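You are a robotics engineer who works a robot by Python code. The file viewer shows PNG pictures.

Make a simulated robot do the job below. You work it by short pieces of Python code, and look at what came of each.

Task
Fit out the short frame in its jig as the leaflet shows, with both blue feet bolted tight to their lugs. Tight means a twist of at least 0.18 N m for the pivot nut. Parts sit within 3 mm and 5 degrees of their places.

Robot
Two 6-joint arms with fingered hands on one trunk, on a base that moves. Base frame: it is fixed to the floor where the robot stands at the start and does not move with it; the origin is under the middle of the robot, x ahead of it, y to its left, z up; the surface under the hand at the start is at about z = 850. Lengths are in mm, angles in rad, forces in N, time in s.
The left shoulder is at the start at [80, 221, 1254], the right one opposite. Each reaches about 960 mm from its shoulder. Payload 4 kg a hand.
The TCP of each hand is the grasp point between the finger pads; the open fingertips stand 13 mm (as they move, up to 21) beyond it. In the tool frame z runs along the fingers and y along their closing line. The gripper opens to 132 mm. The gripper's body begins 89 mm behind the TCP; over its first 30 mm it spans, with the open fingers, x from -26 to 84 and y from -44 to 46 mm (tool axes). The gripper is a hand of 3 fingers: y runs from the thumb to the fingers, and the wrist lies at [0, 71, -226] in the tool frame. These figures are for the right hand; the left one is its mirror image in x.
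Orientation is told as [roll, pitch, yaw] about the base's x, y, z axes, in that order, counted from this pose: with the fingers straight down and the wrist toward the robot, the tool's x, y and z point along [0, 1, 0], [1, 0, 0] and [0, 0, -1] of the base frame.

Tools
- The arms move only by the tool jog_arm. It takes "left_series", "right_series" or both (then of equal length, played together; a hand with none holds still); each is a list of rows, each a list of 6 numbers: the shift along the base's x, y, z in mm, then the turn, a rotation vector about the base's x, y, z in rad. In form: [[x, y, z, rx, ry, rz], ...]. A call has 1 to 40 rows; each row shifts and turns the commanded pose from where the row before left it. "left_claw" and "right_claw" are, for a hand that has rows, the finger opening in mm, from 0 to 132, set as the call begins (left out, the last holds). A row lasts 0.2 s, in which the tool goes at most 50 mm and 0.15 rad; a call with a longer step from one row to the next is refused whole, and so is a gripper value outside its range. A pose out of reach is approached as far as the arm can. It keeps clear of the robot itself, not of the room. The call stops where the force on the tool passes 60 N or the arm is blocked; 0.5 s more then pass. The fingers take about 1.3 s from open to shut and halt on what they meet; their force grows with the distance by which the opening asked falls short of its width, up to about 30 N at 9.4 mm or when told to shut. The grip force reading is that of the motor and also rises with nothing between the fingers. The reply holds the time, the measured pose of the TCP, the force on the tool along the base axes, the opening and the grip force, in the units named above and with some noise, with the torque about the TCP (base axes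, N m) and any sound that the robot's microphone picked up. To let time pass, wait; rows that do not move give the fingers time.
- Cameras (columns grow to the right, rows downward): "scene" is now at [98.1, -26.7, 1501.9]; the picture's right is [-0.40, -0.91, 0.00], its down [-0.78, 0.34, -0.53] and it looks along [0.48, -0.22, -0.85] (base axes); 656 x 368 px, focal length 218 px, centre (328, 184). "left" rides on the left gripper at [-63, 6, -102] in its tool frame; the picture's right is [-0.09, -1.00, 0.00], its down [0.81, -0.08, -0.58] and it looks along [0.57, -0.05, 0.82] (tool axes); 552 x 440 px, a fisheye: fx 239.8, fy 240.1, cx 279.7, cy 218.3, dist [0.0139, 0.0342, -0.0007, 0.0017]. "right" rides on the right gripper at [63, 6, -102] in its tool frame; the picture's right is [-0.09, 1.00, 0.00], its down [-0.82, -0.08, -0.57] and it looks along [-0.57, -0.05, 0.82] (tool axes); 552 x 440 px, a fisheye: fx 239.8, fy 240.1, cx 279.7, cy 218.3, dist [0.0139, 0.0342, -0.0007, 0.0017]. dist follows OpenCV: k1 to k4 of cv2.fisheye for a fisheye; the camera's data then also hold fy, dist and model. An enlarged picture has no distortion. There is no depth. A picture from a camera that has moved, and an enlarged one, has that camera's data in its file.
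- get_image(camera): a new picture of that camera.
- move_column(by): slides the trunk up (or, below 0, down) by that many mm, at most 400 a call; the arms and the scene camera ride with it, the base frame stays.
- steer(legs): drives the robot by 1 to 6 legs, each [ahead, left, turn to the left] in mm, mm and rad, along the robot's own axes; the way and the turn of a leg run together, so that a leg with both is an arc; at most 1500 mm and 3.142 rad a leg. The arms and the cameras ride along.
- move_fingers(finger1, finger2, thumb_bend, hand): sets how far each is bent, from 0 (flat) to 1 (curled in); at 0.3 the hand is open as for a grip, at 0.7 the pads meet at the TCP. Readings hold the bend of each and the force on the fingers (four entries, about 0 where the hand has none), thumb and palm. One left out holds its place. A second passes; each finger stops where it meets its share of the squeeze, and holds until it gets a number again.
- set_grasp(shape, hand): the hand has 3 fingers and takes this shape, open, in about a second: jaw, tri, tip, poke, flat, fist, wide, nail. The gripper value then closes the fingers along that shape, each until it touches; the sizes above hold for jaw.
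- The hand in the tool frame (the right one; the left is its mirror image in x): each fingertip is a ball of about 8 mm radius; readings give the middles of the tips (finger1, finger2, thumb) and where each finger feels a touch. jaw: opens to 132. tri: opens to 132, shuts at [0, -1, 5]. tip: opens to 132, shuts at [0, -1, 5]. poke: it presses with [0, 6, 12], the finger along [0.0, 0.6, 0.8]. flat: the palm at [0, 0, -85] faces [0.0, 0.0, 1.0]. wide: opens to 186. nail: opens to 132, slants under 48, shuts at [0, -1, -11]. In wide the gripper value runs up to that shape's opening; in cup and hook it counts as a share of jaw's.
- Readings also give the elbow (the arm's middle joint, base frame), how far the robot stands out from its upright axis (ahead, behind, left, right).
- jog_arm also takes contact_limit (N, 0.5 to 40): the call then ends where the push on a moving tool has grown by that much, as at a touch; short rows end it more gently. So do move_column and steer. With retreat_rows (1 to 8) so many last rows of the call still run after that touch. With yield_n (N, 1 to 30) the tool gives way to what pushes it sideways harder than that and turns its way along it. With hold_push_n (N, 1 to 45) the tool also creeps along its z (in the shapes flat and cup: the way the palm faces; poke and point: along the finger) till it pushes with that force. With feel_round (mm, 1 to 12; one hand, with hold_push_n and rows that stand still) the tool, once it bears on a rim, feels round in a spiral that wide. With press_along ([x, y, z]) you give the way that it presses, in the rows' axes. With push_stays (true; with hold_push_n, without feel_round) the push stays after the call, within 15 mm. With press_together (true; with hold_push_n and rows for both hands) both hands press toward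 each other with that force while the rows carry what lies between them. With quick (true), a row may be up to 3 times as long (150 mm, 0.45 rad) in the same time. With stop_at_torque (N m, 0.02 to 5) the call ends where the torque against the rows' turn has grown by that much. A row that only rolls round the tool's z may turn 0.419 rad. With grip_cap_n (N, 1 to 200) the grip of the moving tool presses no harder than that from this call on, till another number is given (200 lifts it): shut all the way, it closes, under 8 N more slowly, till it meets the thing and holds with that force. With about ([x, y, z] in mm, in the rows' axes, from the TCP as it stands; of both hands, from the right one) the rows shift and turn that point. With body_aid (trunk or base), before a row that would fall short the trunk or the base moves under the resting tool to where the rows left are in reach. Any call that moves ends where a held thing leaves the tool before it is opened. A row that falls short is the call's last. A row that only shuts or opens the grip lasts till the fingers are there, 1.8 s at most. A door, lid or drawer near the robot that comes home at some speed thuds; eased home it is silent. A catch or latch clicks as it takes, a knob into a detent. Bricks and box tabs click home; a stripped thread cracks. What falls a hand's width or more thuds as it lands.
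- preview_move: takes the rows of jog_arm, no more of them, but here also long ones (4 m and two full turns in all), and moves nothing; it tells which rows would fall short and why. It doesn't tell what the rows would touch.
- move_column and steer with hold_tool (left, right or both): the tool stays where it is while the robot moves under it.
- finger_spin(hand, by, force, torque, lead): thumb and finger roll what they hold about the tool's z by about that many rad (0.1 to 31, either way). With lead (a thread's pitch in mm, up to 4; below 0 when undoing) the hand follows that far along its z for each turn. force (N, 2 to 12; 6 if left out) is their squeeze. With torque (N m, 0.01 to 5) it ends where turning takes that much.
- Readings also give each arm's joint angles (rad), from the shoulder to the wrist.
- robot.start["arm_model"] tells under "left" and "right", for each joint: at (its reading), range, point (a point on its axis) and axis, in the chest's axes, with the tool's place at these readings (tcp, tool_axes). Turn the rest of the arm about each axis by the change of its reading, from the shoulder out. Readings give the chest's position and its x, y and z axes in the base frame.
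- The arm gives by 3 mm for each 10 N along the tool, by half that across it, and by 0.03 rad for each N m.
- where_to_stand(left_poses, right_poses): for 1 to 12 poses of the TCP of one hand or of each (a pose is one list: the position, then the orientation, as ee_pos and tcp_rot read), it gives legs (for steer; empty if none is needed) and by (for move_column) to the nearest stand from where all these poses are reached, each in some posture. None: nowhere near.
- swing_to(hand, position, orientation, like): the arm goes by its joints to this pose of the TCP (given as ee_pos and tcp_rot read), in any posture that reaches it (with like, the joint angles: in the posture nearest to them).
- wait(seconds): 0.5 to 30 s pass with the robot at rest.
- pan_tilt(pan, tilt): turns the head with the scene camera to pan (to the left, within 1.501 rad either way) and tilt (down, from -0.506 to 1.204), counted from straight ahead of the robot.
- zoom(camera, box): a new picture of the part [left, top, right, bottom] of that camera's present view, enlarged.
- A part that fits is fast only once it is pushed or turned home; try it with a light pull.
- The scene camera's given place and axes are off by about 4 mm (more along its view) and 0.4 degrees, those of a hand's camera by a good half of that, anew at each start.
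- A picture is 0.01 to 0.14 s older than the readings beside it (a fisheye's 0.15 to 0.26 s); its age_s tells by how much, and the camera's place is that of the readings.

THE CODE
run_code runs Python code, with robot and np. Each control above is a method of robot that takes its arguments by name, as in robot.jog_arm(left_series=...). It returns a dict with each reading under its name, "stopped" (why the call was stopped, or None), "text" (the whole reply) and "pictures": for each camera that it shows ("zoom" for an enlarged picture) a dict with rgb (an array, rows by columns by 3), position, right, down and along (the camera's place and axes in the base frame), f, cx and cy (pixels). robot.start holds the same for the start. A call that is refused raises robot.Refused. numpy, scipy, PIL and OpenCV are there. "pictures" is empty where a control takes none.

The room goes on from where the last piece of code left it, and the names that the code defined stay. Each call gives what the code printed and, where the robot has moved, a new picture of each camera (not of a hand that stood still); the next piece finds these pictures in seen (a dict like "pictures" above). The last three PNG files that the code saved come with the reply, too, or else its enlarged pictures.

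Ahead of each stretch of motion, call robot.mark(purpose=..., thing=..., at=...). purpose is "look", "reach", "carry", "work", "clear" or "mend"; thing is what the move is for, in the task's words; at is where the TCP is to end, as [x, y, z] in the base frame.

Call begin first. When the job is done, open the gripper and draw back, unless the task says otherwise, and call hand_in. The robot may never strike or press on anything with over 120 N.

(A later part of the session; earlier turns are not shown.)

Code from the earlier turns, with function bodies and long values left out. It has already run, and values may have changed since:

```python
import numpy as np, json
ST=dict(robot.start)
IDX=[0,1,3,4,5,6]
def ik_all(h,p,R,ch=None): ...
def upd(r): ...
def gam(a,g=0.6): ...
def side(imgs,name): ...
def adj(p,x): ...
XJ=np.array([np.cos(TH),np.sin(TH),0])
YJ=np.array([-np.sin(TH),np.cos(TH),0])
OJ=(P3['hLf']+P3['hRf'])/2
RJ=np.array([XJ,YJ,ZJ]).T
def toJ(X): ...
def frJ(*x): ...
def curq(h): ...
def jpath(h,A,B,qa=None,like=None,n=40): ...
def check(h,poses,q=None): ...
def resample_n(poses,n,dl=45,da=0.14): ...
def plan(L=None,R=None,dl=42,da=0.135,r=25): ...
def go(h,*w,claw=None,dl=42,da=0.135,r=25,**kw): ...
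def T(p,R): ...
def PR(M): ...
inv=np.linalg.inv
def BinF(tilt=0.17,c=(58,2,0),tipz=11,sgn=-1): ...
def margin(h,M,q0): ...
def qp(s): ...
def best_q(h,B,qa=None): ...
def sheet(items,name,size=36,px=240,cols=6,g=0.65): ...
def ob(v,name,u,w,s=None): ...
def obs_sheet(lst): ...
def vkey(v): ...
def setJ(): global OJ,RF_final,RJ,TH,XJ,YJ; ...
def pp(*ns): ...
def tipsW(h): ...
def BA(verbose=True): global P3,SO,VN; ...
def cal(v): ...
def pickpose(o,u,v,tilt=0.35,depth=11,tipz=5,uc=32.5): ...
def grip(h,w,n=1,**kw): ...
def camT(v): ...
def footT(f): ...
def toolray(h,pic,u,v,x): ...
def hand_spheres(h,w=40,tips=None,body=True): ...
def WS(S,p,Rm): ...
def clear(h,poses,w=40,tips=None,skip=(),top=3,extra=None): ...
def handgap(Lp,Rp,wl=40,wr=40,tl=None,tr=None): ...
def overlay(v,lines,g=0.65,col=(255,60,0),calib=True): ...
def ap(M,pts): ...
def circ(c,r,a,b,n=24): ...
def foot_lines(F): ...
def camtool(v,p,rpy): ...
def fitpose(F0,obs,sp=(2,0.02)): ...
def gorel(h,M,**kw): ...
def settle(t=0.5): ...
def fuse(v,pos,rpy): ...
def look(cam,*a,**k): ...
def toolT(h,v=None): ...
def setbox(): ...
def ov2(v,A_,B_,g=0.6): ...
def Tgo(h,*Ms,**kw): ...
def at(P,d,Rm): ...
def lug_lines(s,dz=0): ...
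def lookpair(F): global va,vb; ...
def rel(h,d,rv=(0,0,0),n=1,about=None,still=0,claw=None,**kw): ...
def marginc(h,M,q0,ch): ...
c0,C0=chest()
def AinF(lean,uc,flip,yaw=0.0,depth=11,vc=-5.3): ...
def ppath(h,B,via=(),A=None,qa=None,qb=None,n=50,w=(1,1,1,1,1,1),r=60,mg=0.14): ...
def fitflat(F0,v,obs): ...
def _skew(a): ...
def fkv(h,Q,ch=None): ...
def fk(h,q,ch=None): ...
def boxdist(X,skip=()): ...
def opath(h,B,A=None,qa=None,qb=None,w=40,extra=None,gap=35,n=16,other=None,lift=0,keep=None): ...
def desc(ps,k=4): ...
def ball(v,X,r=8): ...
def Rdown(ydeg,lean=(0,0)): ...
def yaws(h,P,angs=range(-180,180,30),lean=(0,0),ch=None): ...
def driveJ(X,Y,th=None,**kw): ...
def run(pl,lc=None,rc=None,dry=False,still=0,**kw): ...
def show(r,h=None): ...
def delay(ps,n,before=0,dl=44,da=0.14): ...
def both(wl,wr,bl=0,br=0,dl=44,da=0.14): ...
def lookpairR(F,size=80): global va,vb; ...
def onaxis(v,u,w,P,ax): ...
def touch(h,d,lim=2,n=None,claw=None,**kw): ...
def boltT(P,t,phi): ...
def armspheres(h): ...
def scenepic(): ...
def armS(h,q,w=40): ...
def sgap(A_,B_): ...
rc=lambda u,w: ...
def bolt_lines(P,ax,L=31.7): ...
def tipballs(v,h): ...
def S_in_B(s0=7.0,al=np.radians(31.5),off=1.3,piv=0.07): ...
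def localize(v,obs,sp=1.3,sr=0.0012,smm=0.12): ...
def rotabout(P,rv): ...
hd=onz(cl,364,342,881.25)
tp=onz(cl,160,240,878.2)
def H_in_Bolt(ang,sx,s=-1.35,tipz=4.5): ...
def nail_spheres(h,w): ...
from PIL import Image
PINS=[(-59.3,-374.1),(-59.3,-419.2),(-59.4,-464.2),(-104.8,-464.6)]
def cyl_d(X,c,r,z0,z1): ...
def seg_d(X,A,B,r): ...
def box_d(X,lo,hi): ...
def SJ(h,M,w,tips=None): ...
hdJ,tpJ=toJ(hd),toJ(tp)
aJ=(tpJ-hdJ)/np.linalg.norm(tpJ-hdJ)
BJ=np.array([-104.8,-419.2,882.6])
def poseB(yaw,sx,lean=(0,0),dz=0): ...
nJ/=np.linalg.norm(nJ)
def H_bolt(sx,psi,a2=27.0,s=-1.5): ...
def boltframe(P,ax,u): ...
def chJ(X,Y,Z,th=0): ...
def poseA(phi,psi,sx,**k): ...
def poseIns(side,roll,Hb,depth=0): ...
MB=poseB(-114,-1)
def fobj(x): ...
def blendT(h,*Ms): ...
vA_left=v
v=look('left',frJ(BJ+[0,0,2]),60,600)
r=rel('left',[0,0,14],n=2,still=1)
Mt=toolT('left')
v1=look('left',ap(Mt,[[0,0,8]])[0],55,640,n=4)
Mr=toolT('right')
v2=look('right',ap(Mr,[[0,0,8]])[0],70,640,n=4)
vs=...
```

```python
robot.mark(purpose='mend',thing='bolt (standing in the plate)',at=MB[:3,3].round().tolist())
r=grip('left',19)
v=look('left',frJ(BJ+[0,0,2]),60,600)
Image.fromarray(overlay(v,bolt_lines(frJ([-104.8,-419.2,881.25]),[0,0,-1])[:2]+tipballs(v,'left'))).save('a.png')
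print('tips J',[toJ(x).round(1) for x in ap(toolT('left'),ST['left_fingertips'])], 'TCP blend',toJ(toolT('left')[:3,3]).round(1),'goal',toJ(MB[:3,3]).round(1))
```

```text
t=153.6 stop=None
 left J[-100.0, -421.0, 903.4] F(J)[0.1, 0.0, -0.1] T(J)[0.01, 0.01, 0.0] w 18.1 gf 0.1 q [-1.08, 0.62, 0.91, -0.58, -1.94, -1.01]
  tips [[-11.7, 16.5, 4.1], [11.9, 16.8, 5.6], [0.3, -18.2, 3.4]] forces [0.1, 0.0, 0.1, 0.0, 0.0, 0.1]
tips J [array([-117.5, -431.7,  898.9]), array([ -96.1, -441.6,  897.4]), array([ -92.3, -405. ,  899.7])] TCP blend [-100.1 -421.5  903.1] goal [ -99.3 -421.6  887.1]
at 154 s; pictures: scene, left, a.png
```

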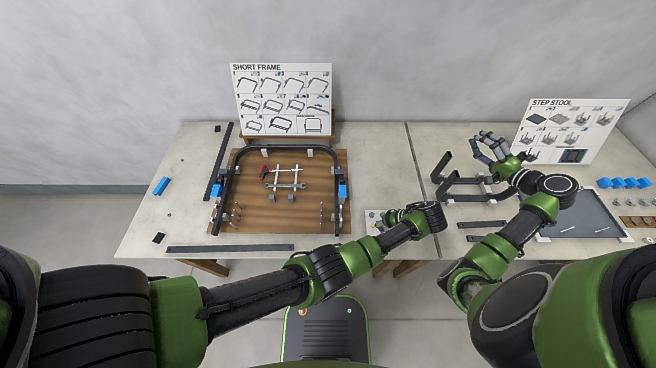

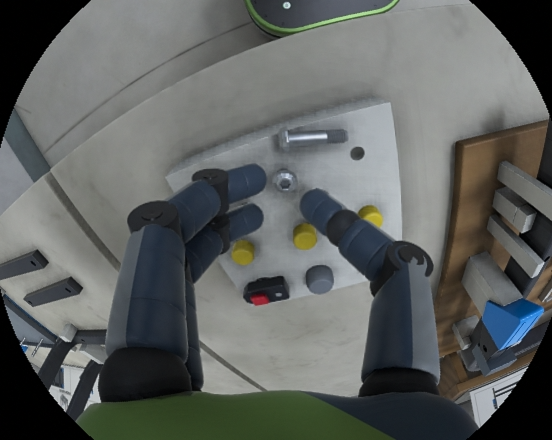

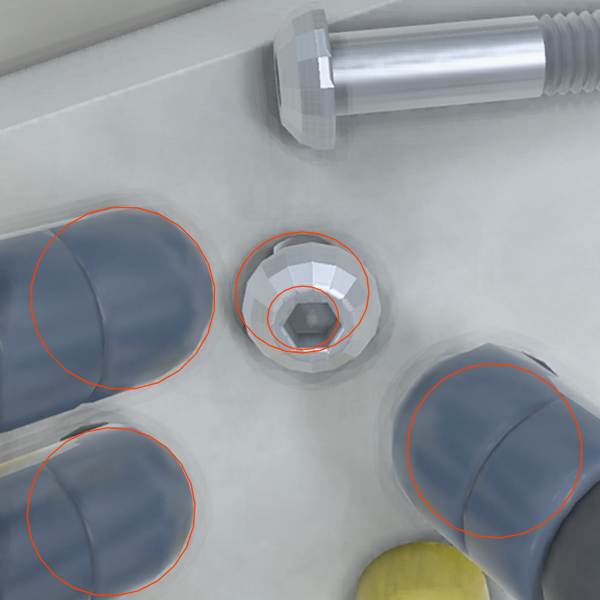

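```python
r=rel('left',[0.2,1.6,-13.0],n=3,still=1)
print('tips J',[toJ(x).round(1) for x in ap(toolT('left'),ST['left_fingertips'])])
r=grip('left',0,grip_cap_n=14,hold_push_n=3)
def tinfo(h,r=None):
    r=r or ST; Mt=toolT(h); tp_=np.array(r[h+'_fingertips']); print('  tipsJ',[toJ(x).round(1).tolist() for x in ap(Mt,tp_)],'TCP',toJ(Mt[:3,3]).round(1))
    ln=[l for l in r['text'].split('\n') if l.startswith(h+'_touch')] if 'text' in r else []
    print('  ',ln,'tips',tp_.tolist(),'F',r[h+'_finger forces'])
tinfo('left',r)
v=look('left',frJ(BJ+[0,0,2]),50,600)
Image.fromarray(overlay(v,bolt_lines(frJ([-104.8,-419.2,881.25]),[0,0,-1])[:2]+tipballs(v,'left'))).save('a.png')
```

```text
t=154.6 stop=None
 left J[-99.6, -419.5, 890.8] F(J)[0.2, 0.9, 0.3] T(J)[-0.0, 0.02, 0.02] w 18.7 gf 0.1 q [-1.08, 0.62, 0.87, -0.57, -1.9, -0.99]
  J [ -99.6 -419.5  890.8] F(J) [0.2 0.9 0.3]
tips J [array([-117. , -430. ,  886.2]), array([ -95.6, -439.9,  884.6]), array([ -91.5, -402.3,  886.7])]
t=156.2 stop=None
 left J[-100.0, -421.3, 893.3] F(J)[0.1, 0.1, 10.0] T(J)[0.04, 0.04, 0.0] w 2.5 gf 4.4 q [-1.08, 0.62, 0.87, -0.57, -1.9, -0.99]
  tips [[-12.3, 7.2, 4.2], [12.3, 2.1, 2.2], [-0.7, -7.0, 2.2]] forces [5.9, 0.0, 0.0, 0.0, 9.0, 0.0]
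  tipsJ [[-114.0, -423.1, 888.7], [-89.4, -428.5, 890.7], [-97.6, -414.9, 890.7]] TCP [ -99.8 -421.6  892.9]
   ['left_touch: [[-9.4, 3.2, 6.4], -, [-2.1, -3.7, 4.0]]'] tips [[-12.3, 7.2, 4.2], [12.3, 2.1, 2.2], [-0.7, -7.0, 2.2]] F [5.9, 0.0, 0.0, 0.0, 9.0, 0.0]
at 156 s; pictures: scene, left, a.png
```

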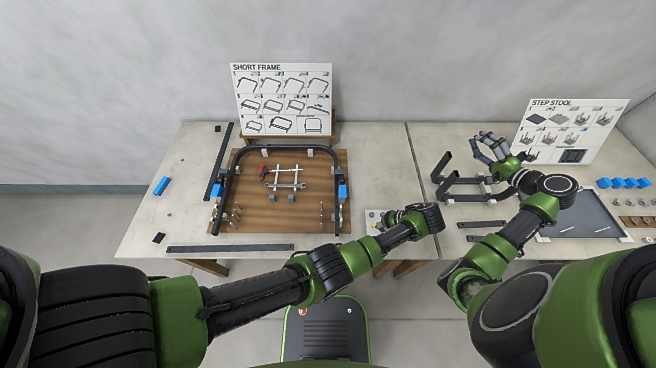

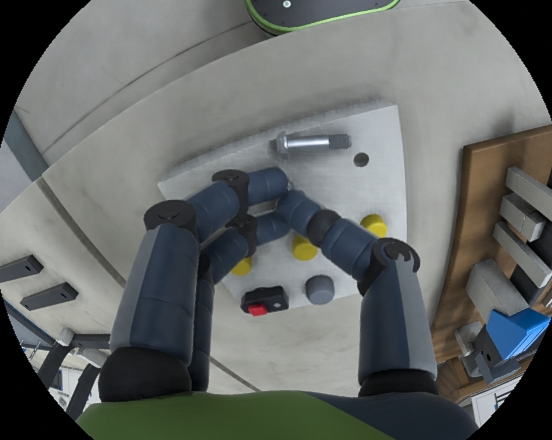

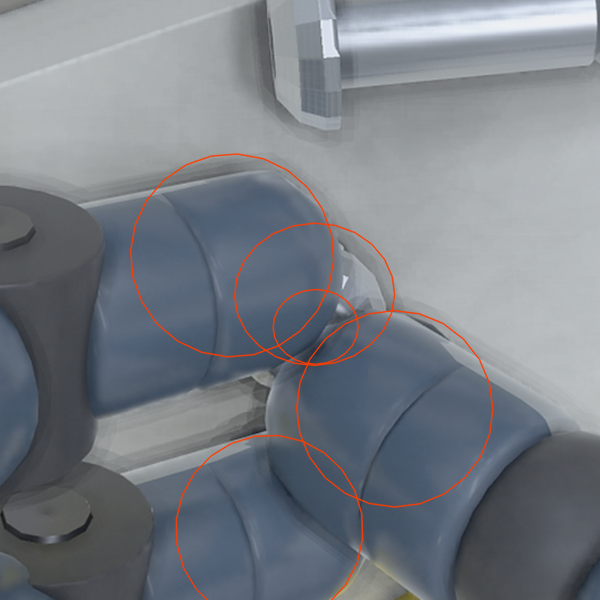

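```python
r=robot.wait(seconds=0.5); upd(r); print(r['left_mean force'],r['left_finger forces'],r['left_fingertips'],r['left_finger_force'])
def poseBn(yaw,sx,z=884.3,xo=6):
    Rm=Rdown(yaw); return T(frJ([-104.9,-419.4,z])-Rm@[xo*sx,0,-11],Rm)
def SN(h,M,w):
    W=WS(nail_spheres(h,w),M[:3,3],M[:3,:3]); return (W[:,:3]-OJ)@RJ,W[:,3]
for yaw in(-130,-122,-114,-106,-98,-90):
  for sx in(-1,1):
    M=poseBn(yaw,sx); X,r_=SN('left',M,20)
    print(yaw,sx,'dA %.1f'%min((seg_d(X,hdJ+[1.2,0,0],tpJ,3.9)-r_).min(),(seg_d(X,hdJ-aJ*2+[1.2,0,0],hdJ+[1.2,0,0],6.85)-r_).min()),'dP %.1f'%min((cyl_d(X,c,8,870,883.7)-r_).min() for c in PINS),'m %.2f %.2f'%(margin('left',M,curq('left'))[0],margin('left',poseBn(yaw,sx,z=912),curq('left'))[0]))
```

```text
[0.32, 0.35, 8.94] [5.5, 0.0, 0.1, 0.0, 7.5, 0.0] [[-12.0, 8.3, 3.9], [12.2, 3.0, 2.3], [-0.7, -7.0, 2.2]] 5.1
-130 -1 dA 3.0 dP -1.8 m 0.27 0.20
-130 1 dA -5.1 dP 7.6 m 0.24 0.17
-122 -1 dA 5.6 dP -2.4 m 0.22 0.14
-122 1 dA -1.9 dP 3.9 m 0.19 0.11
-114 -1 dA 8.0 dP -2.3 m 0.17 0.08
-114 1 dA 1.2 dP 0.8 m 0.14 0.05
-106 -1 dA 10.4 dP -0.9 m 0.13 0.04
-106 1 dA 4.3 dP -0.6 m 0.10 0.01
-98 -1 dA 12.6 dP 1.4 m 0.10 -0.04
-98 1 dA 3.4 dP -0.8 m 0.06 -0.36
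-90 -1 dA 10.9 dP -0.3 m 0.08 -0.31
-90 1 dA 0.8 dP -0.3 m 0.04 -0.57
at 157 s; pictures: scene
```

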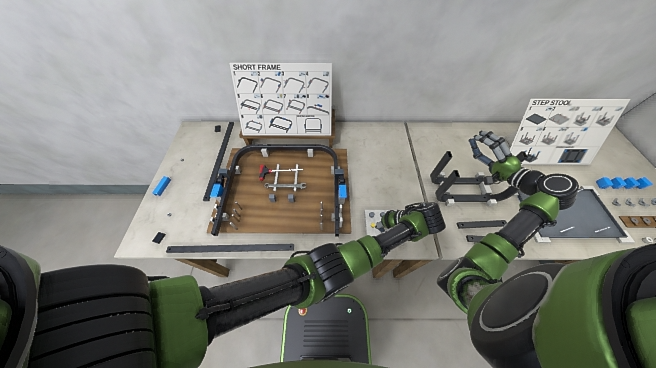

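```python
r=robot.move_column(by=30); show(r,'left')
r=robot.set_grasp(shape='nail',hand='left'); show(r,'left')
M0n=poseBn(-100,-1); print(margin('left',M0n,curq('left')),margin('left',poseBn(-100,-1,z=915),curq('left')))
# close to the nail slant first, high enough, while turning
Tgo('left',poseBn(-104,-1,z=925),poseBn(-100,-1,z=897),claw=18,dl=6,da=0.06,still=1)
v=look('left',frJ(BJ+[0,0,2]),60,600)
Image.fromarray(overlay(v,bolt_lines(frJ([-104.9,-419.4,881.25]),[0,0,-1])[:2]+tipballs(v,'left'))).save('a.png')
tinfo('left')
```

```text
t=157.9 stop=None
 left J[-99.6, -419.7, 919.1] F(J)[1.0, -0.3, -0.5] T(J)[0.01, 0.0, 0.0] w 2.2 gf 5.3 q [-1.08, 0.62, 0.87, -0.57, -1.9, -0.99]
t=158.8 stop=None
 left J[-99.9, -419.4, 919.4] F(J)[-0.0, -0.6, 1.4] T(J)[-0.02, -0.01, -0.01] w 129.8 gf 0.1 q [-1.08, 0.62, 0.87, -0.57, -1.9, -0.99]
(np.float64(0.13850464045794691), array([-1.05,  0.8 ,  0.  ,  0.39, -0.43, -1.74, -0.65])) (np.float64(0.09486106793382376), array([-1.05,  0.7 ,  0.  ,  0.68, -0.45, -1.91, -0.73]))
 left: 8 rows, ik err 0.0000, margins [0.79 1.08 0.51 2.29 0.08 2.01], end q [-1.05  0.74  0.    0.54 -0.44 -1.83 -0.69], elbow zmin 1212
t=161.3 stop=None
 left J[-98.8, -420.7, 884.5] F(J)[-0.5, -0.9, 0.1] T(J)[-0.03, -0.01, 0.02] w 20.0 gf 0.8 q [-1.06, 0.75, 0.53, -0.44, -1.83, -0.68]
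  left J [ -98.8 -420.7  884.5]  miss(J) [ 0.1 -0.6 -1.7] rot miss [-1.  0. -3.]
  tipsJ [[-114.0, -436.4, 894.8], [-89.9, -440.5, 896.4], [-96.0, -403.3, 897.7]] TCP [ -98.6 -420.5  884.9]
   [] tips [[-12.4, 18.3, -9.9], [12.1, 18.1, -11.5], [-0.5, -17.4, -12.8]] F [0.0, 0.1, 0.1, 0.0, 0.0, 0.0]
at 161 s; pictures: scene, right, left, a.png
```

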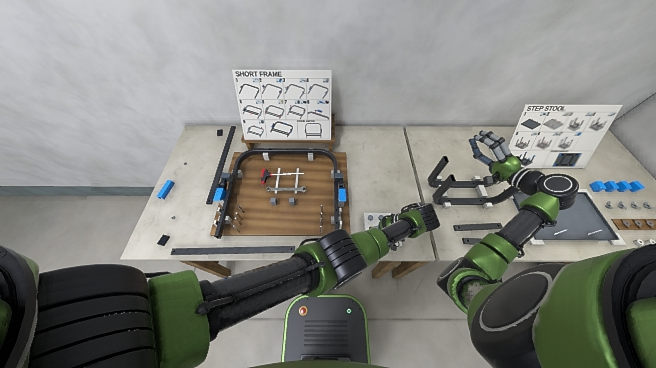

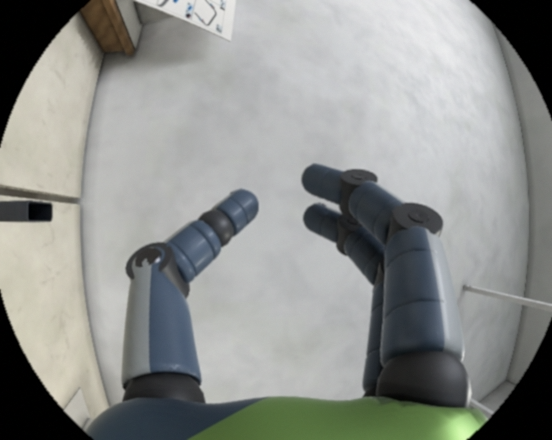

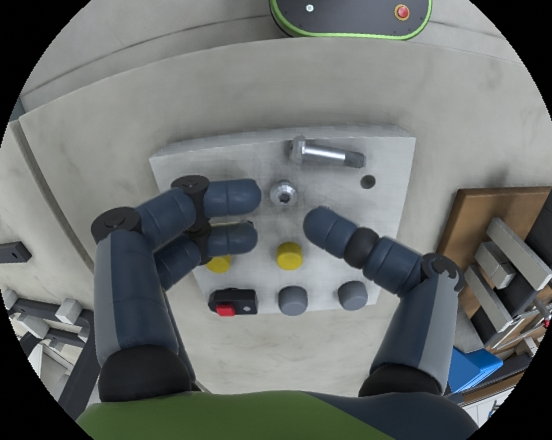

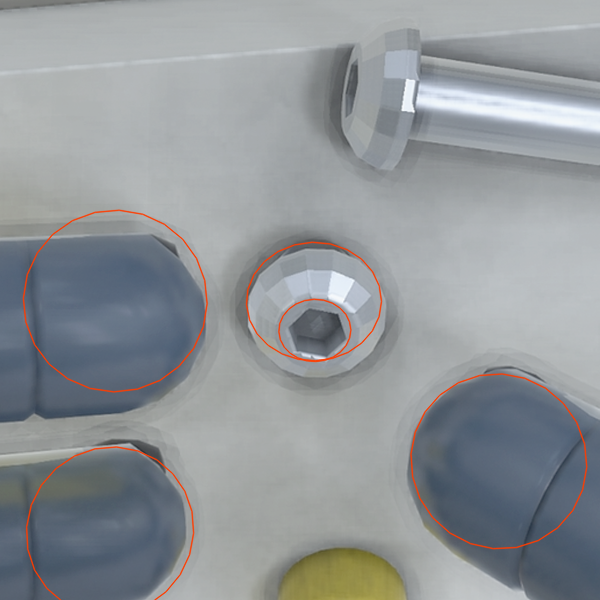

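```python
r=rel('left',[0.2,0.6,-12.5],n=4,contact_limit=3.5)
tinfo('left',r)
r=grip('left',0,grip_cap_n=5,hold_push_n=3)
tinfo('left',r)
v=look('left',frJ(BJ+[0,0,2]),50,600)
Image.fromarray(overlay(v,bolt_lines(frJ([-104.9,-419.4,881.25]),[0,0,-1])[:2]+tipballs(v,'left'))).save('a.png')
```

```text
t=162.9 stop=stopped in row 4 (left hand): the force on the tool changed by as much as was asked; the commanded pose now lies on the row's line, as far along as the tool got
 left J[-98.3, -420.9, 873.9] F(J)[0.6, -0.2, 0.6] T(J)[0.0, -0.01, 0.04] w 17.9 gf 0.0 q [-1.06, 0.81, 0.39, -0.43, -1.75, -0.65]
  >> stopped in row 4 (left hand): the force on the tool changed by as much as was asked; the commanded pose now lies on the row's line, as far along as the tool got
  J [ -98.3 -420.9  873.9] F(J) [ 0.6 -0.2  0.6]
  tipsJ [[-112.8, -436.1, 884.7], [-89.6, -440.1, 885.2], [-95.2, -403.6, 886.1]] TCP [ -98.2 -421.3  873.9]
   ['left_touch: [-, [8.2, 39.7, -9.9], -]'] tips [[-11.8, 17.2, -10.8], [11.8, 17.0, -11.3], [-0.2, -17.9, -12.2]] F [0.0, 0.9, 0.1, 0.0, 0.1, 0.0]
t=164.9 stop=None
 left J[-97.8, -421.2, 872.7] F(J)[-0.6, 0.6, 3.3] T(J)[-0.04, 0.04, -0.01] w 4.2 gf 5.0 q [-1.06, 0.83, 0.32, -0.43, -1.72, -0.63]
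  tips [[-12.5, 11.2, -11.1], [11.8, 6.7, -12.3], [0.9, -11.6, -11.9]] forces [4.2, 0.0, 0.0, 0.0, 5.3, 0.0]
  tipsJ [[-112.0, -430.1, 883.9], [-87.3, -430.0, 885.0], [-94.7, -410.1, 884.7]] TCP [ -97.7 -421.3  872.8]
   ['left_touch: [[-7.9, 7.3, -10.2], -, [-4.5, -5.5, -10.8]]'] tips [[-12.5, 11.2, -11.1], [11.8, 6.7, -12.3], [0.9, -11.6, -11.9]] F [4.2, 0.0, 0.0, 0.0, 5.3, 0.0]
at 165 s; pictures: scene, left, a.png
```

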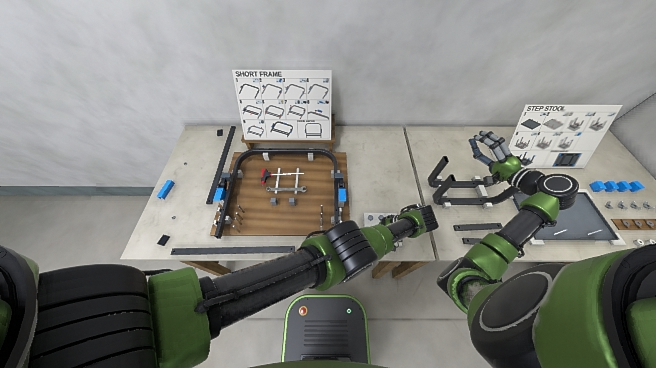

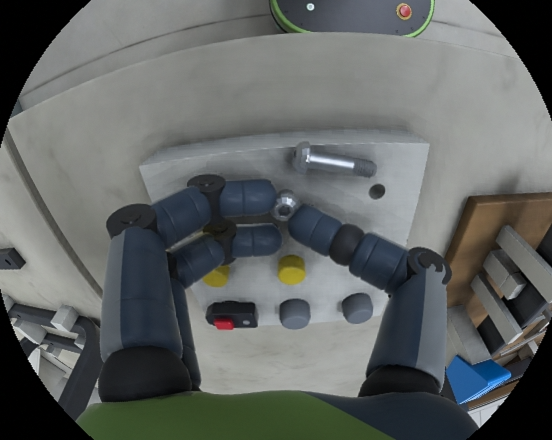

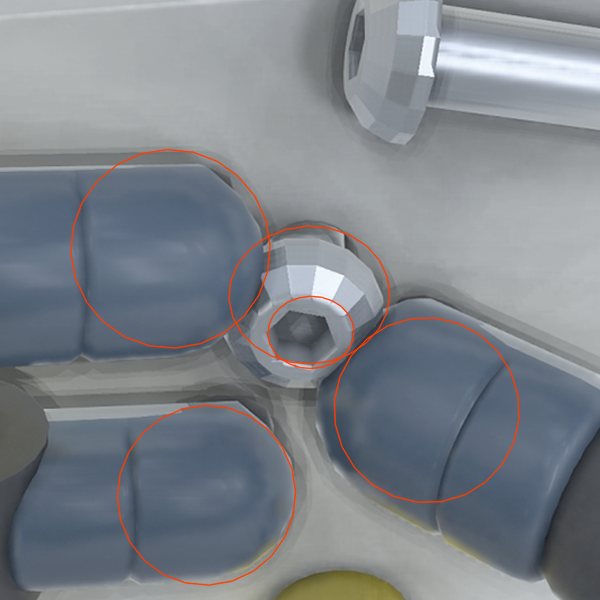

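```python
for i in range(3):
    r=robot.wait(seconds=0.5); upd(r); print(r['time_s'],r['left_mean force'],r['left_ee_pos'],r['left_finger forces'],r['left_fingertips'],r.get('left_touch'),r['left_finger_force'])
v2=look('left',frJ(BJ+[0,0,2]),50,600)
side([gam(v['rgb'],0.65),gam(v2['rgb'],0.65)],'a.png')
```

```text
165.4 [0.71, 0.5, 2.37] [288.8, -644.5, 872.7] [4.3, 0.1, 0.0, 0.1, 5.4, 0.0] [[-12.5, 11.2, -11.1], [11.8, 6.7, -12.3], [0.9, -11.6, -11.9]] [[-7.7, 7.5, -9.7], None, [-3.7, -6.1, -9.4]] 5.4
166.0 [0.06, 0.88, 2.94] [288.8, -644.5, 872.7] [4.3, 0.0, 0.0, 0.0, 5.4, 0.0] [[-12.5, 11.2, -11.1], [11.8, 6.7, -12.3], [0.9, -11.6, -11.9]] [[-7.7, 7.3, -10.5], None, [-3.7, -5.9, -10.6]] 5.0
166.5 [0.33, 0.91, 2.8] [288.8, -644.5, 872.7] [4.3, 0.1, 0.0, 0.0, 5.4, 0.0] [[-12.5, 11.2, -11.1], [11.8, 6.7, -12.3], [0.9, -11.6, -11.9]] [[-7.5, 7.4, -10.1], None, [-4.0, -6.7, -11.0]] 4.4
at 166 s; pictures: scene, a.png
```

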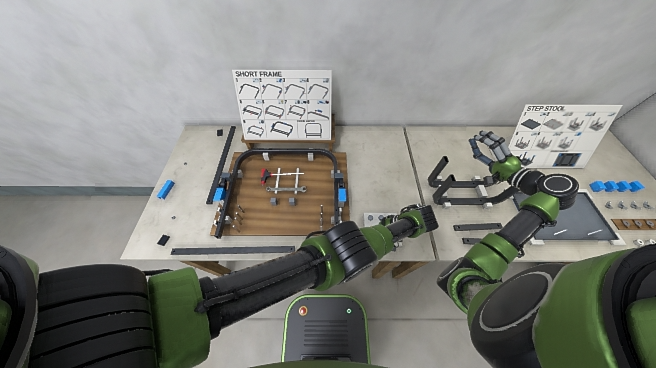

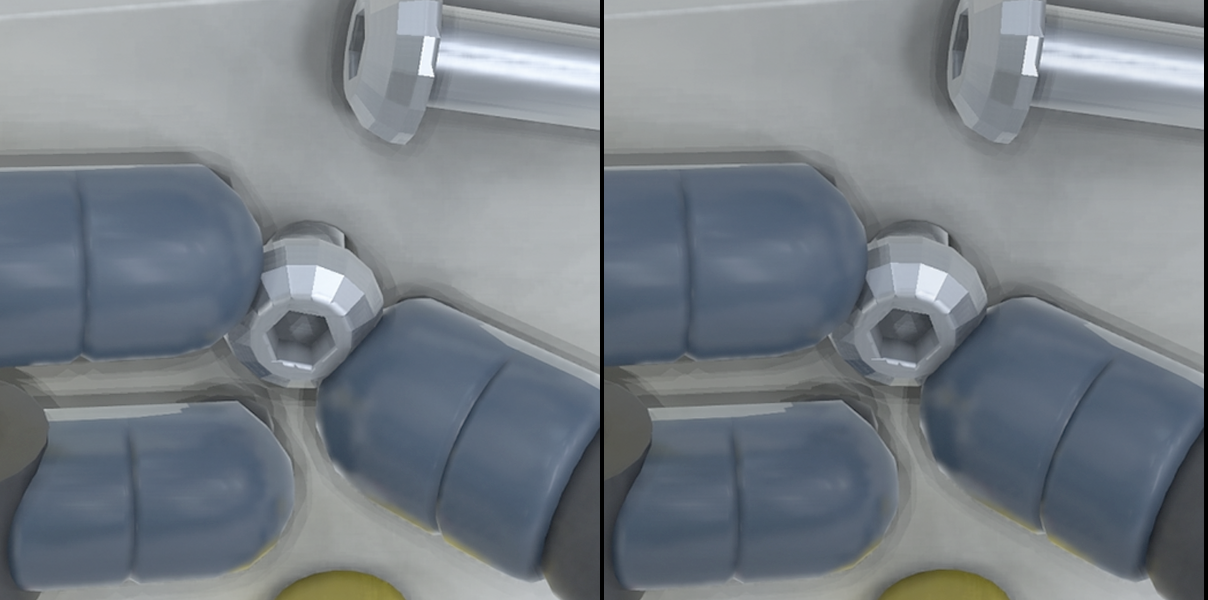

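```python
robot.mark(purpose='carry',thing='bolt for the left lug',at=frJ([112,295,937]).round().tolist())
r=rel('left',[0,-0.3,15],n=3)
tinfo('left',r)
Mt=toolT('left'); c0=ap(Mt,[[-5.5,0.5,-10]])[0]
v1=look('left',c0,45,600)
if not r['stopped']:
    r=robot.wait(seconds=1.0); upd(r); print(r['time_s'],r['left_mean force'],r['left_finger forces'],r['left_fingertips'],r.get('left_touch'))
v2=look('left',c0,45,600)
side([gam(v1['rgb'],0.65),gam(v2['rgb'],0.65)],'a.png')
```

```text
t=168.0 stop=None
 left J[-98.3, -420.4, 889.1] F(J)[-0.4, -0.3, 0.1] T(J)[-0.01, 0.03, 0.01] w 0.1 gf 5.1 q [-1.06, 0.74, 0.55, -0.44, -1.84, -0.69]
  J [ -98.3 -420.4  889.1] F(J) [-0.4 -0.3  0.1]
  tipsJ [[-112.1, -428.2, 899.8], [-87.4, -428.0, 899.9], [-96.3, -411.4, 901.5]] TCP [ -98.4 -420.8  888.5]
   ['left_touch: [[-8.1, 4.4, -5.1], -, [-4.0, -5.4, -6.8]]'] tips [[-12.2, 9.7, -11.3], [12.1, 5.1, -11.4], [0.4, -9.6, -13.0]] F [3.6, 0.0, 0.1, 0.0, 2.5, 0.0]
169.0 [0.08, -0.09, -0.05] [3.9, 0.1, 0.0, 0.1, 2.8, 0.1] [[-12.2, 9.7, -11.3], [12.1, 5.1, -11.4], [0.4, -9.6, -13.0]] [[-7.7, 3.8, -4.6], None, [-4.2, -5.7, -7.4]]
at 169 s; pictures: scene, left, a.png
```

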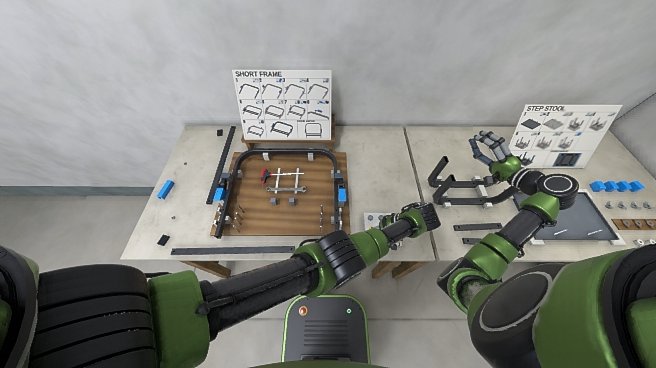

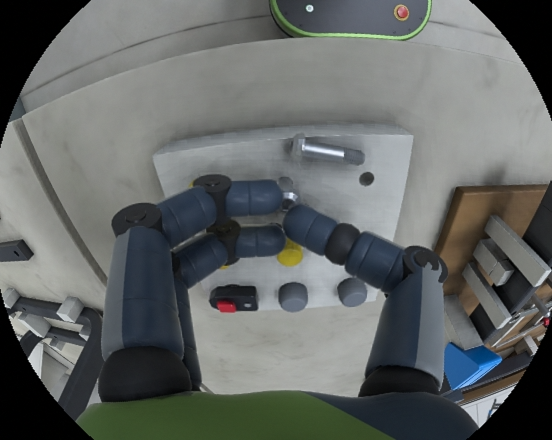

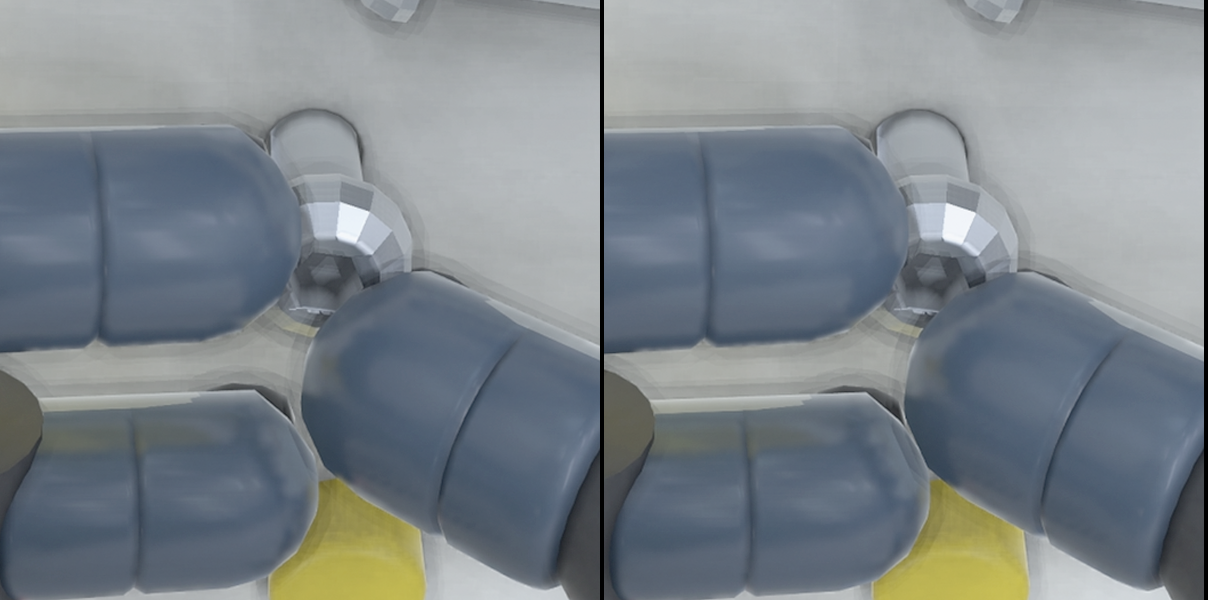

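```python
def bolt_model(P,ax):
    P=np.array(P,float); ax=np.array(ax,float); ax=ax/np.linalg.norm(ax); a=np.cross(ax,[0.3,0.2,0.5]);a/=np.linalg.norm(a);b=np.cross(ax,a)
    return [circ(P,6.85,a,b),circ(P-ax*2.7,6.3,a,b),circ(P-ax*5.6,3.9,a,b),circ(P+ax*20,3.9,a,b),circ(P+ax*31.7,2.8,a,b)]
v=look('left',frJ([-104.9,-419.4,886]),36,800,n=4)
hole=[circ(frJ([-104.9,-419.4,874.4]),4.2,XJ,YJ)]
im=overlay(v,bolt_model(frJ([-104.9,-419.4,891.5]),[0,0,-1])[:3]+hole)
side([im,gam(v['rgb'],0.65)],'a.png')
print(ap(inv(toolT('left')),[frJ([-104.9,-419.4,891.5])]))
```

```text
[[-6.75 -0.32 -2.87]]
at 169 s; pictures: a.png
```

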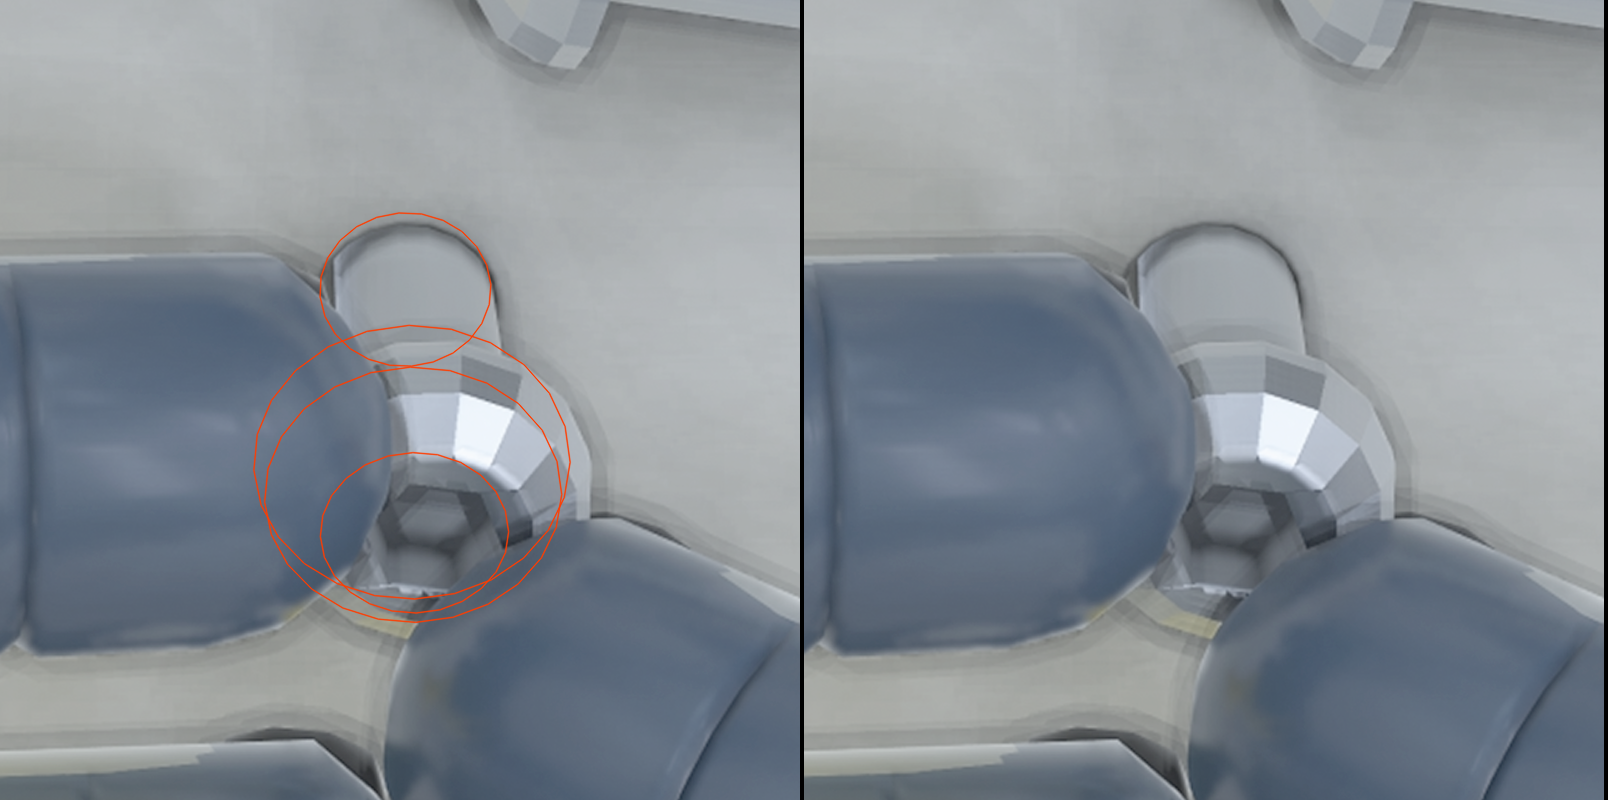

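```python
r=rel('left',[-0.3,0.2,13],n=4,still=2)
tinfo('left',r)
v=look('left',frJ([-104.9,-419.4,893]),48,800,n=3)
im=overlay(v,bolt_model(frJ([-104.9,-419.4,904.5]),[0,0,-1])[:4]+hole)
side([im,gam(v['rgb'],0.65)],'a.png')
```

```text
t=170.3 stop=None
 left J[-98.6, -418.5, 901.0] F(J)[-0.4, 0.7, 0.8] T(J)[-0.03, -0.01, 0.0] w 0.0 gf 5.0 q [-1.06, 0.7, 0.67, -0.45, -1.91, -0.73]
  J [ -98.6 -418.5  901. ] F(J) [-0.4  0.7  0.8]
  tipsJ [[-112.4, -426.1, 912.4], [-87.7, -425.9, 912.5], [-97.4, -409.6, 912.6]] TCP [ -98.7 -418.7  901.1]
   ['left_touch: [[-9.4, 3.5, -4.7], -, [-3.4, -5.0, -7.2]]'] tips [[-12.2, 9.7, -11.3], [12.1, 5.1, -11.4], [-0.4, -9.2, -11.5]] F [4.6, 0.0, 0.0, 0.0, 3.1, 0.0]
at 170 s; pictures: scene, left, a.png
```

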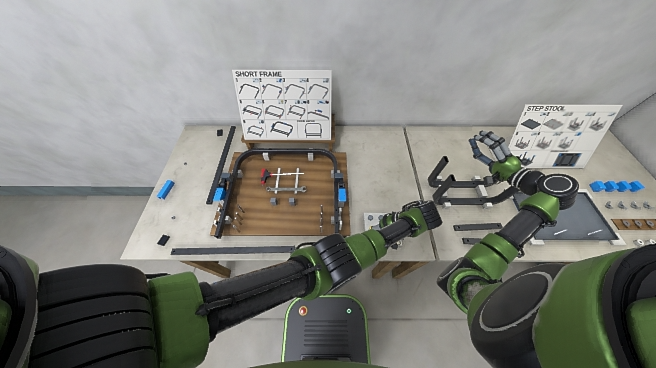

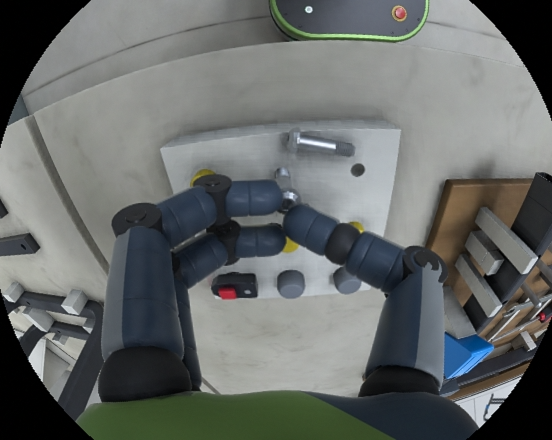

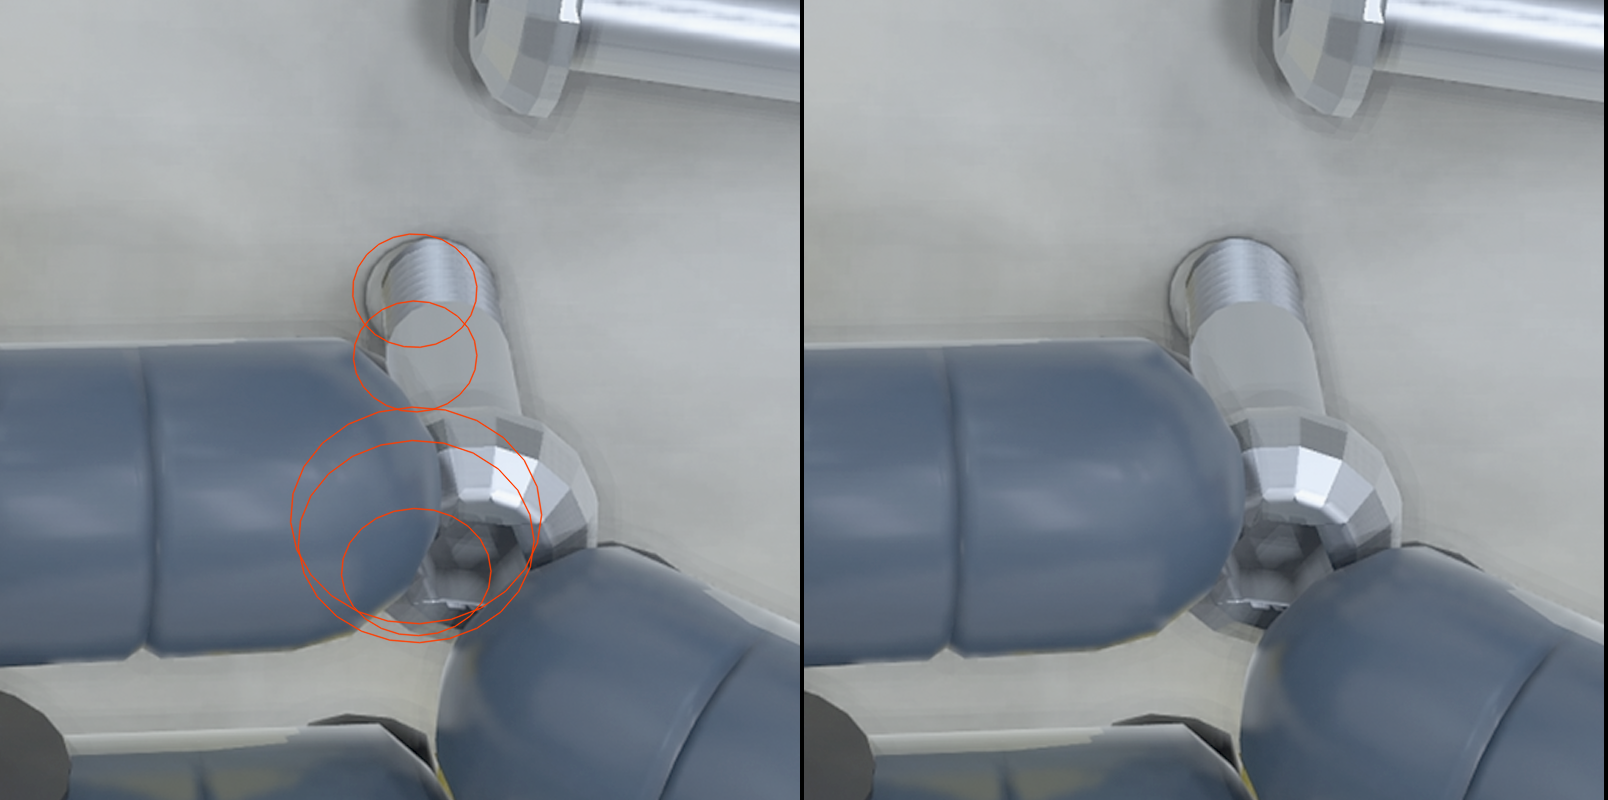

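```python
r=rel('left',[0,-1.5,5],n=2,still=2)
tinfo('left',r)
c0=ap(toolT('left'),[[-6.5,-1,6]])[0]
v1=look('left',c0,45,700,n=3)
if not r['stopped']:
    r=robot.wait(seconds=1.0); upd(r); print(r['time_s'],r['left_mean force'],r['left_finger forces'],r['left_fingertips'],r.get('left_touch'))
v2=look('left',c0,45,700,n=3)
side([gam(v1['rgb'],0.65),gam(v2['rgb'],0.65)],'a.png')
```

```text
t=171.2 stop=None
 left J[-98.2, -421.5, 906.1] F(J)[0.1, -0.4, -0.1] T(J)[0.0, -0.02, 0.03] w 0.0 gf 5.2 q [-1.06, 0.7, 0.68, -0.45, -1.92, -0.73]
  J [ -98.2 -421.5  906.1] F(J) [ 0.1 -0.4 -0.1]
  tipsJ [[-112.2, -429.1, 917.6], [-87.5, -428.9, 917.7], [-97.3, -412.6, 917.8]] TCP [ -98.5 -421.7  906.3]
   ['left_touch: [[-8.1, 3.9, -5.4], -, [-4.2, -4.8, -7.7]]'] tips [[-12.2, 9.7, -11.3], [12.1, 5.1, -11.4], [-0.4, -9.2, -11.5]] F [4.7, 0.1, 0.1, 0.0, 2.7, 0.1]
172.2 [0.05, -0.02, -0.46] [4.7, 0.0, 0.0, 0.0, 2.7, 0.0] [[-12.2, 9.7, -11.3], [12.1, 5.1, -11.4], [-0.4, -9.2, -11.5]] [[-7.2, 3.8, -4.6], None, [-3.3, -4.9, -7.0]]
at 172 s; pictures: scene, left, a.png
```

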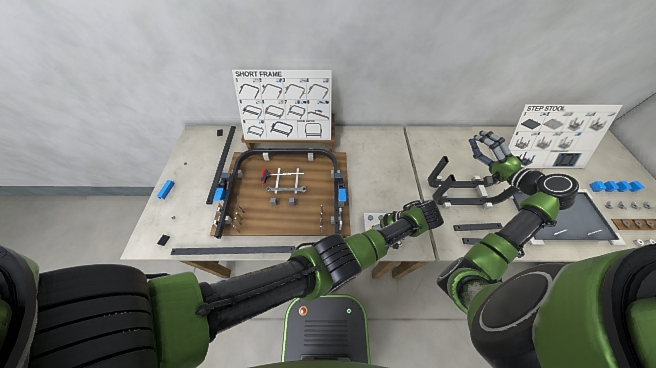

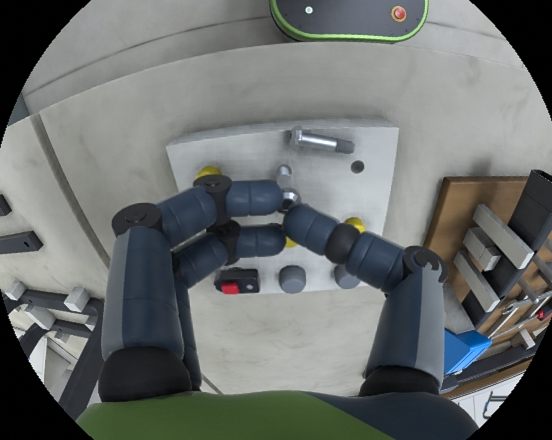

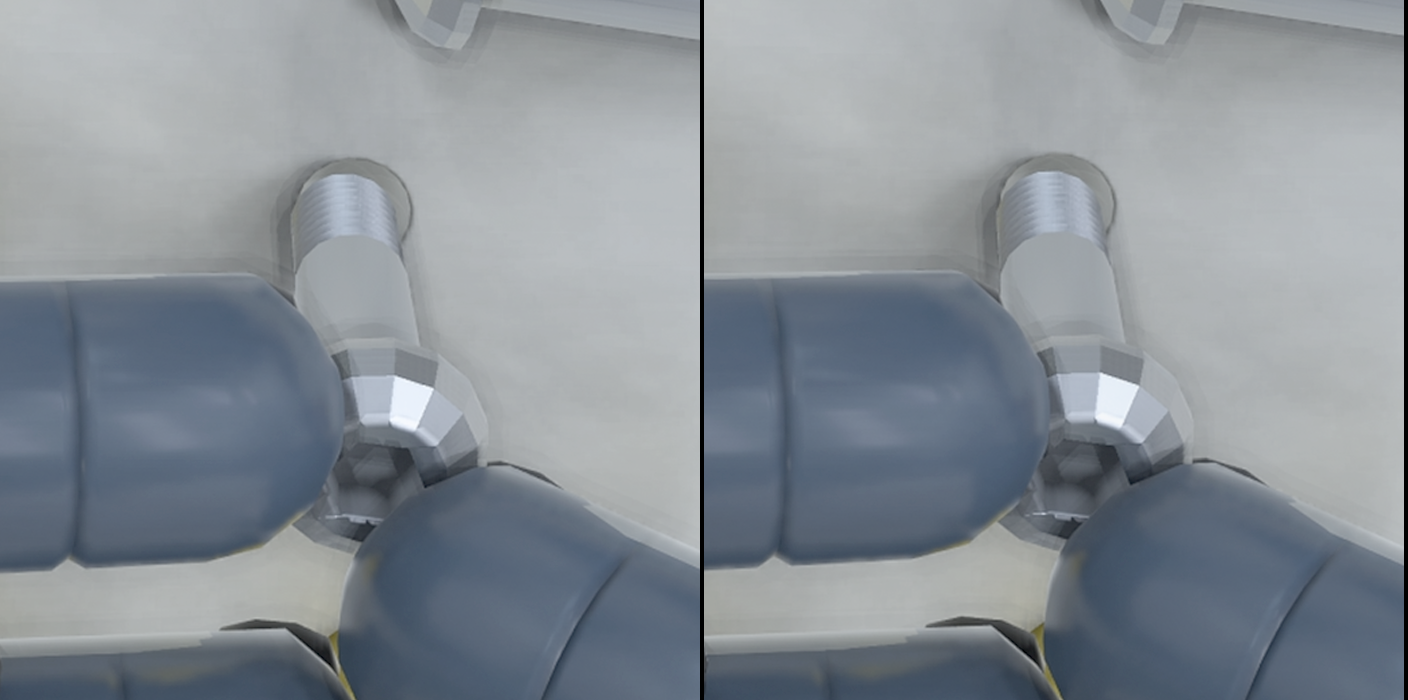

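```python
vA2=look('left',(hd+tp)/2,60,800,n=3)
hd2=frJ(hdJ+[1.2,-0.3,0]); tp2=frJ(tpJ+[0.3,-0.3,0])
im1=overlay(vA2,bolt_model(hd2,tp2-hd2)+[[frJ([-129.6,y,874.4]) for y in(-440,-360)],circ(frJ([-104.45,-374.25,874.4]),4.2,XJ,YJ)])
im2=overlay(vA_left,bolt_model(hd2,tp2-hd2)+[[frJ([-129.6,y,874.4]) for y in(-440,-360)],circ(frJ([-104.45,-374.25,874.4]),4.2,XJ,YJ)])
side([im1,im2],'a.png')
def Hv(sg,z0=-4.8,y0=-0.5,st=6.3):
    """tool in the bolt frame (z=axis head->tip, x=tool y): sg=+1 tip toward tool +x"""
    xb=np.array([0,0,sg*1.]); yb=np.array([1.,0,0]); Rb=np.array([xb,yb,np.cross(xb,yb)]).T
    return T(np.array([0,0,st])-Rb@[0,y0,z0],Rb)
ch2=chJ(-485,-191,1560)
for sg in(1,-1):
    M=boltframe(toJ(hd2),aJ,sg*nJ)@Hv(sg); print('sg',sg,'z',(RJ.T@M[:3,2]).round(2),'y',(RJ.T@M[:3,1]).round(2))
    print('  pick',[(q[IDX].round(2).tolist(),marginc('right',M,q,ch2)[0]) for q in ik_all('right',*PR(M),ch2) if q[5]<0])
    X,r_=SN('right',M,18); print('  pins',min((cyl_d(X,c,8,870,883.7)-r_).min() for c in PINS))
    for tau in(0,25,45,60):
        Mi=poseIns('R',tau if sg==1 else 180-tau,Hv(sg,-3.3),depth=5)
        print('  tau',tau,[(q[IDX].round(2).tolist(),marginc('right',Mi,q,ch2)[0]) for q in ik_all('right',*PR(Mi),ch2) if q[5]<0])
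```

```text
sg 1 z [-0.03 -0.09 -1.  ] y [ 0.96 -0.3   0.  ]
  pick []
  pins 13.372185845056869
  tau 0 []
  tau 25 [([-0.25, 0.36, 1.17, 0.06, -1.78, 0.25], 0.23)]
  tau 45 [([-0.29, 0.14, 1.39, -0.03, -1.45, 0.29], 0.55)]
  tau 60 [([-0.33, 0.03, 1.43, -0.13, -1.13, 0.36], 0.49)]
sg -1 z [-0.03 -0.09 -1.  ] y [-0.96  0.3  -0.  ]
  pick [([-0.21, -0.38, 1.78, -0.52, -0.87, -2.43], 0.08)]
  pins 14.0779069131267
  tau 0 [([-0.27, 0.24, 1.31, -0.23, -0.88, -2.79], 0.21)]
  tau 25 [([-0.22, 0.56, 0.84, -0.07, -1.15, -2.9], 0.1)]
  tau 45 []
  tau 60 []
at 172 s; pictures: a.png
```

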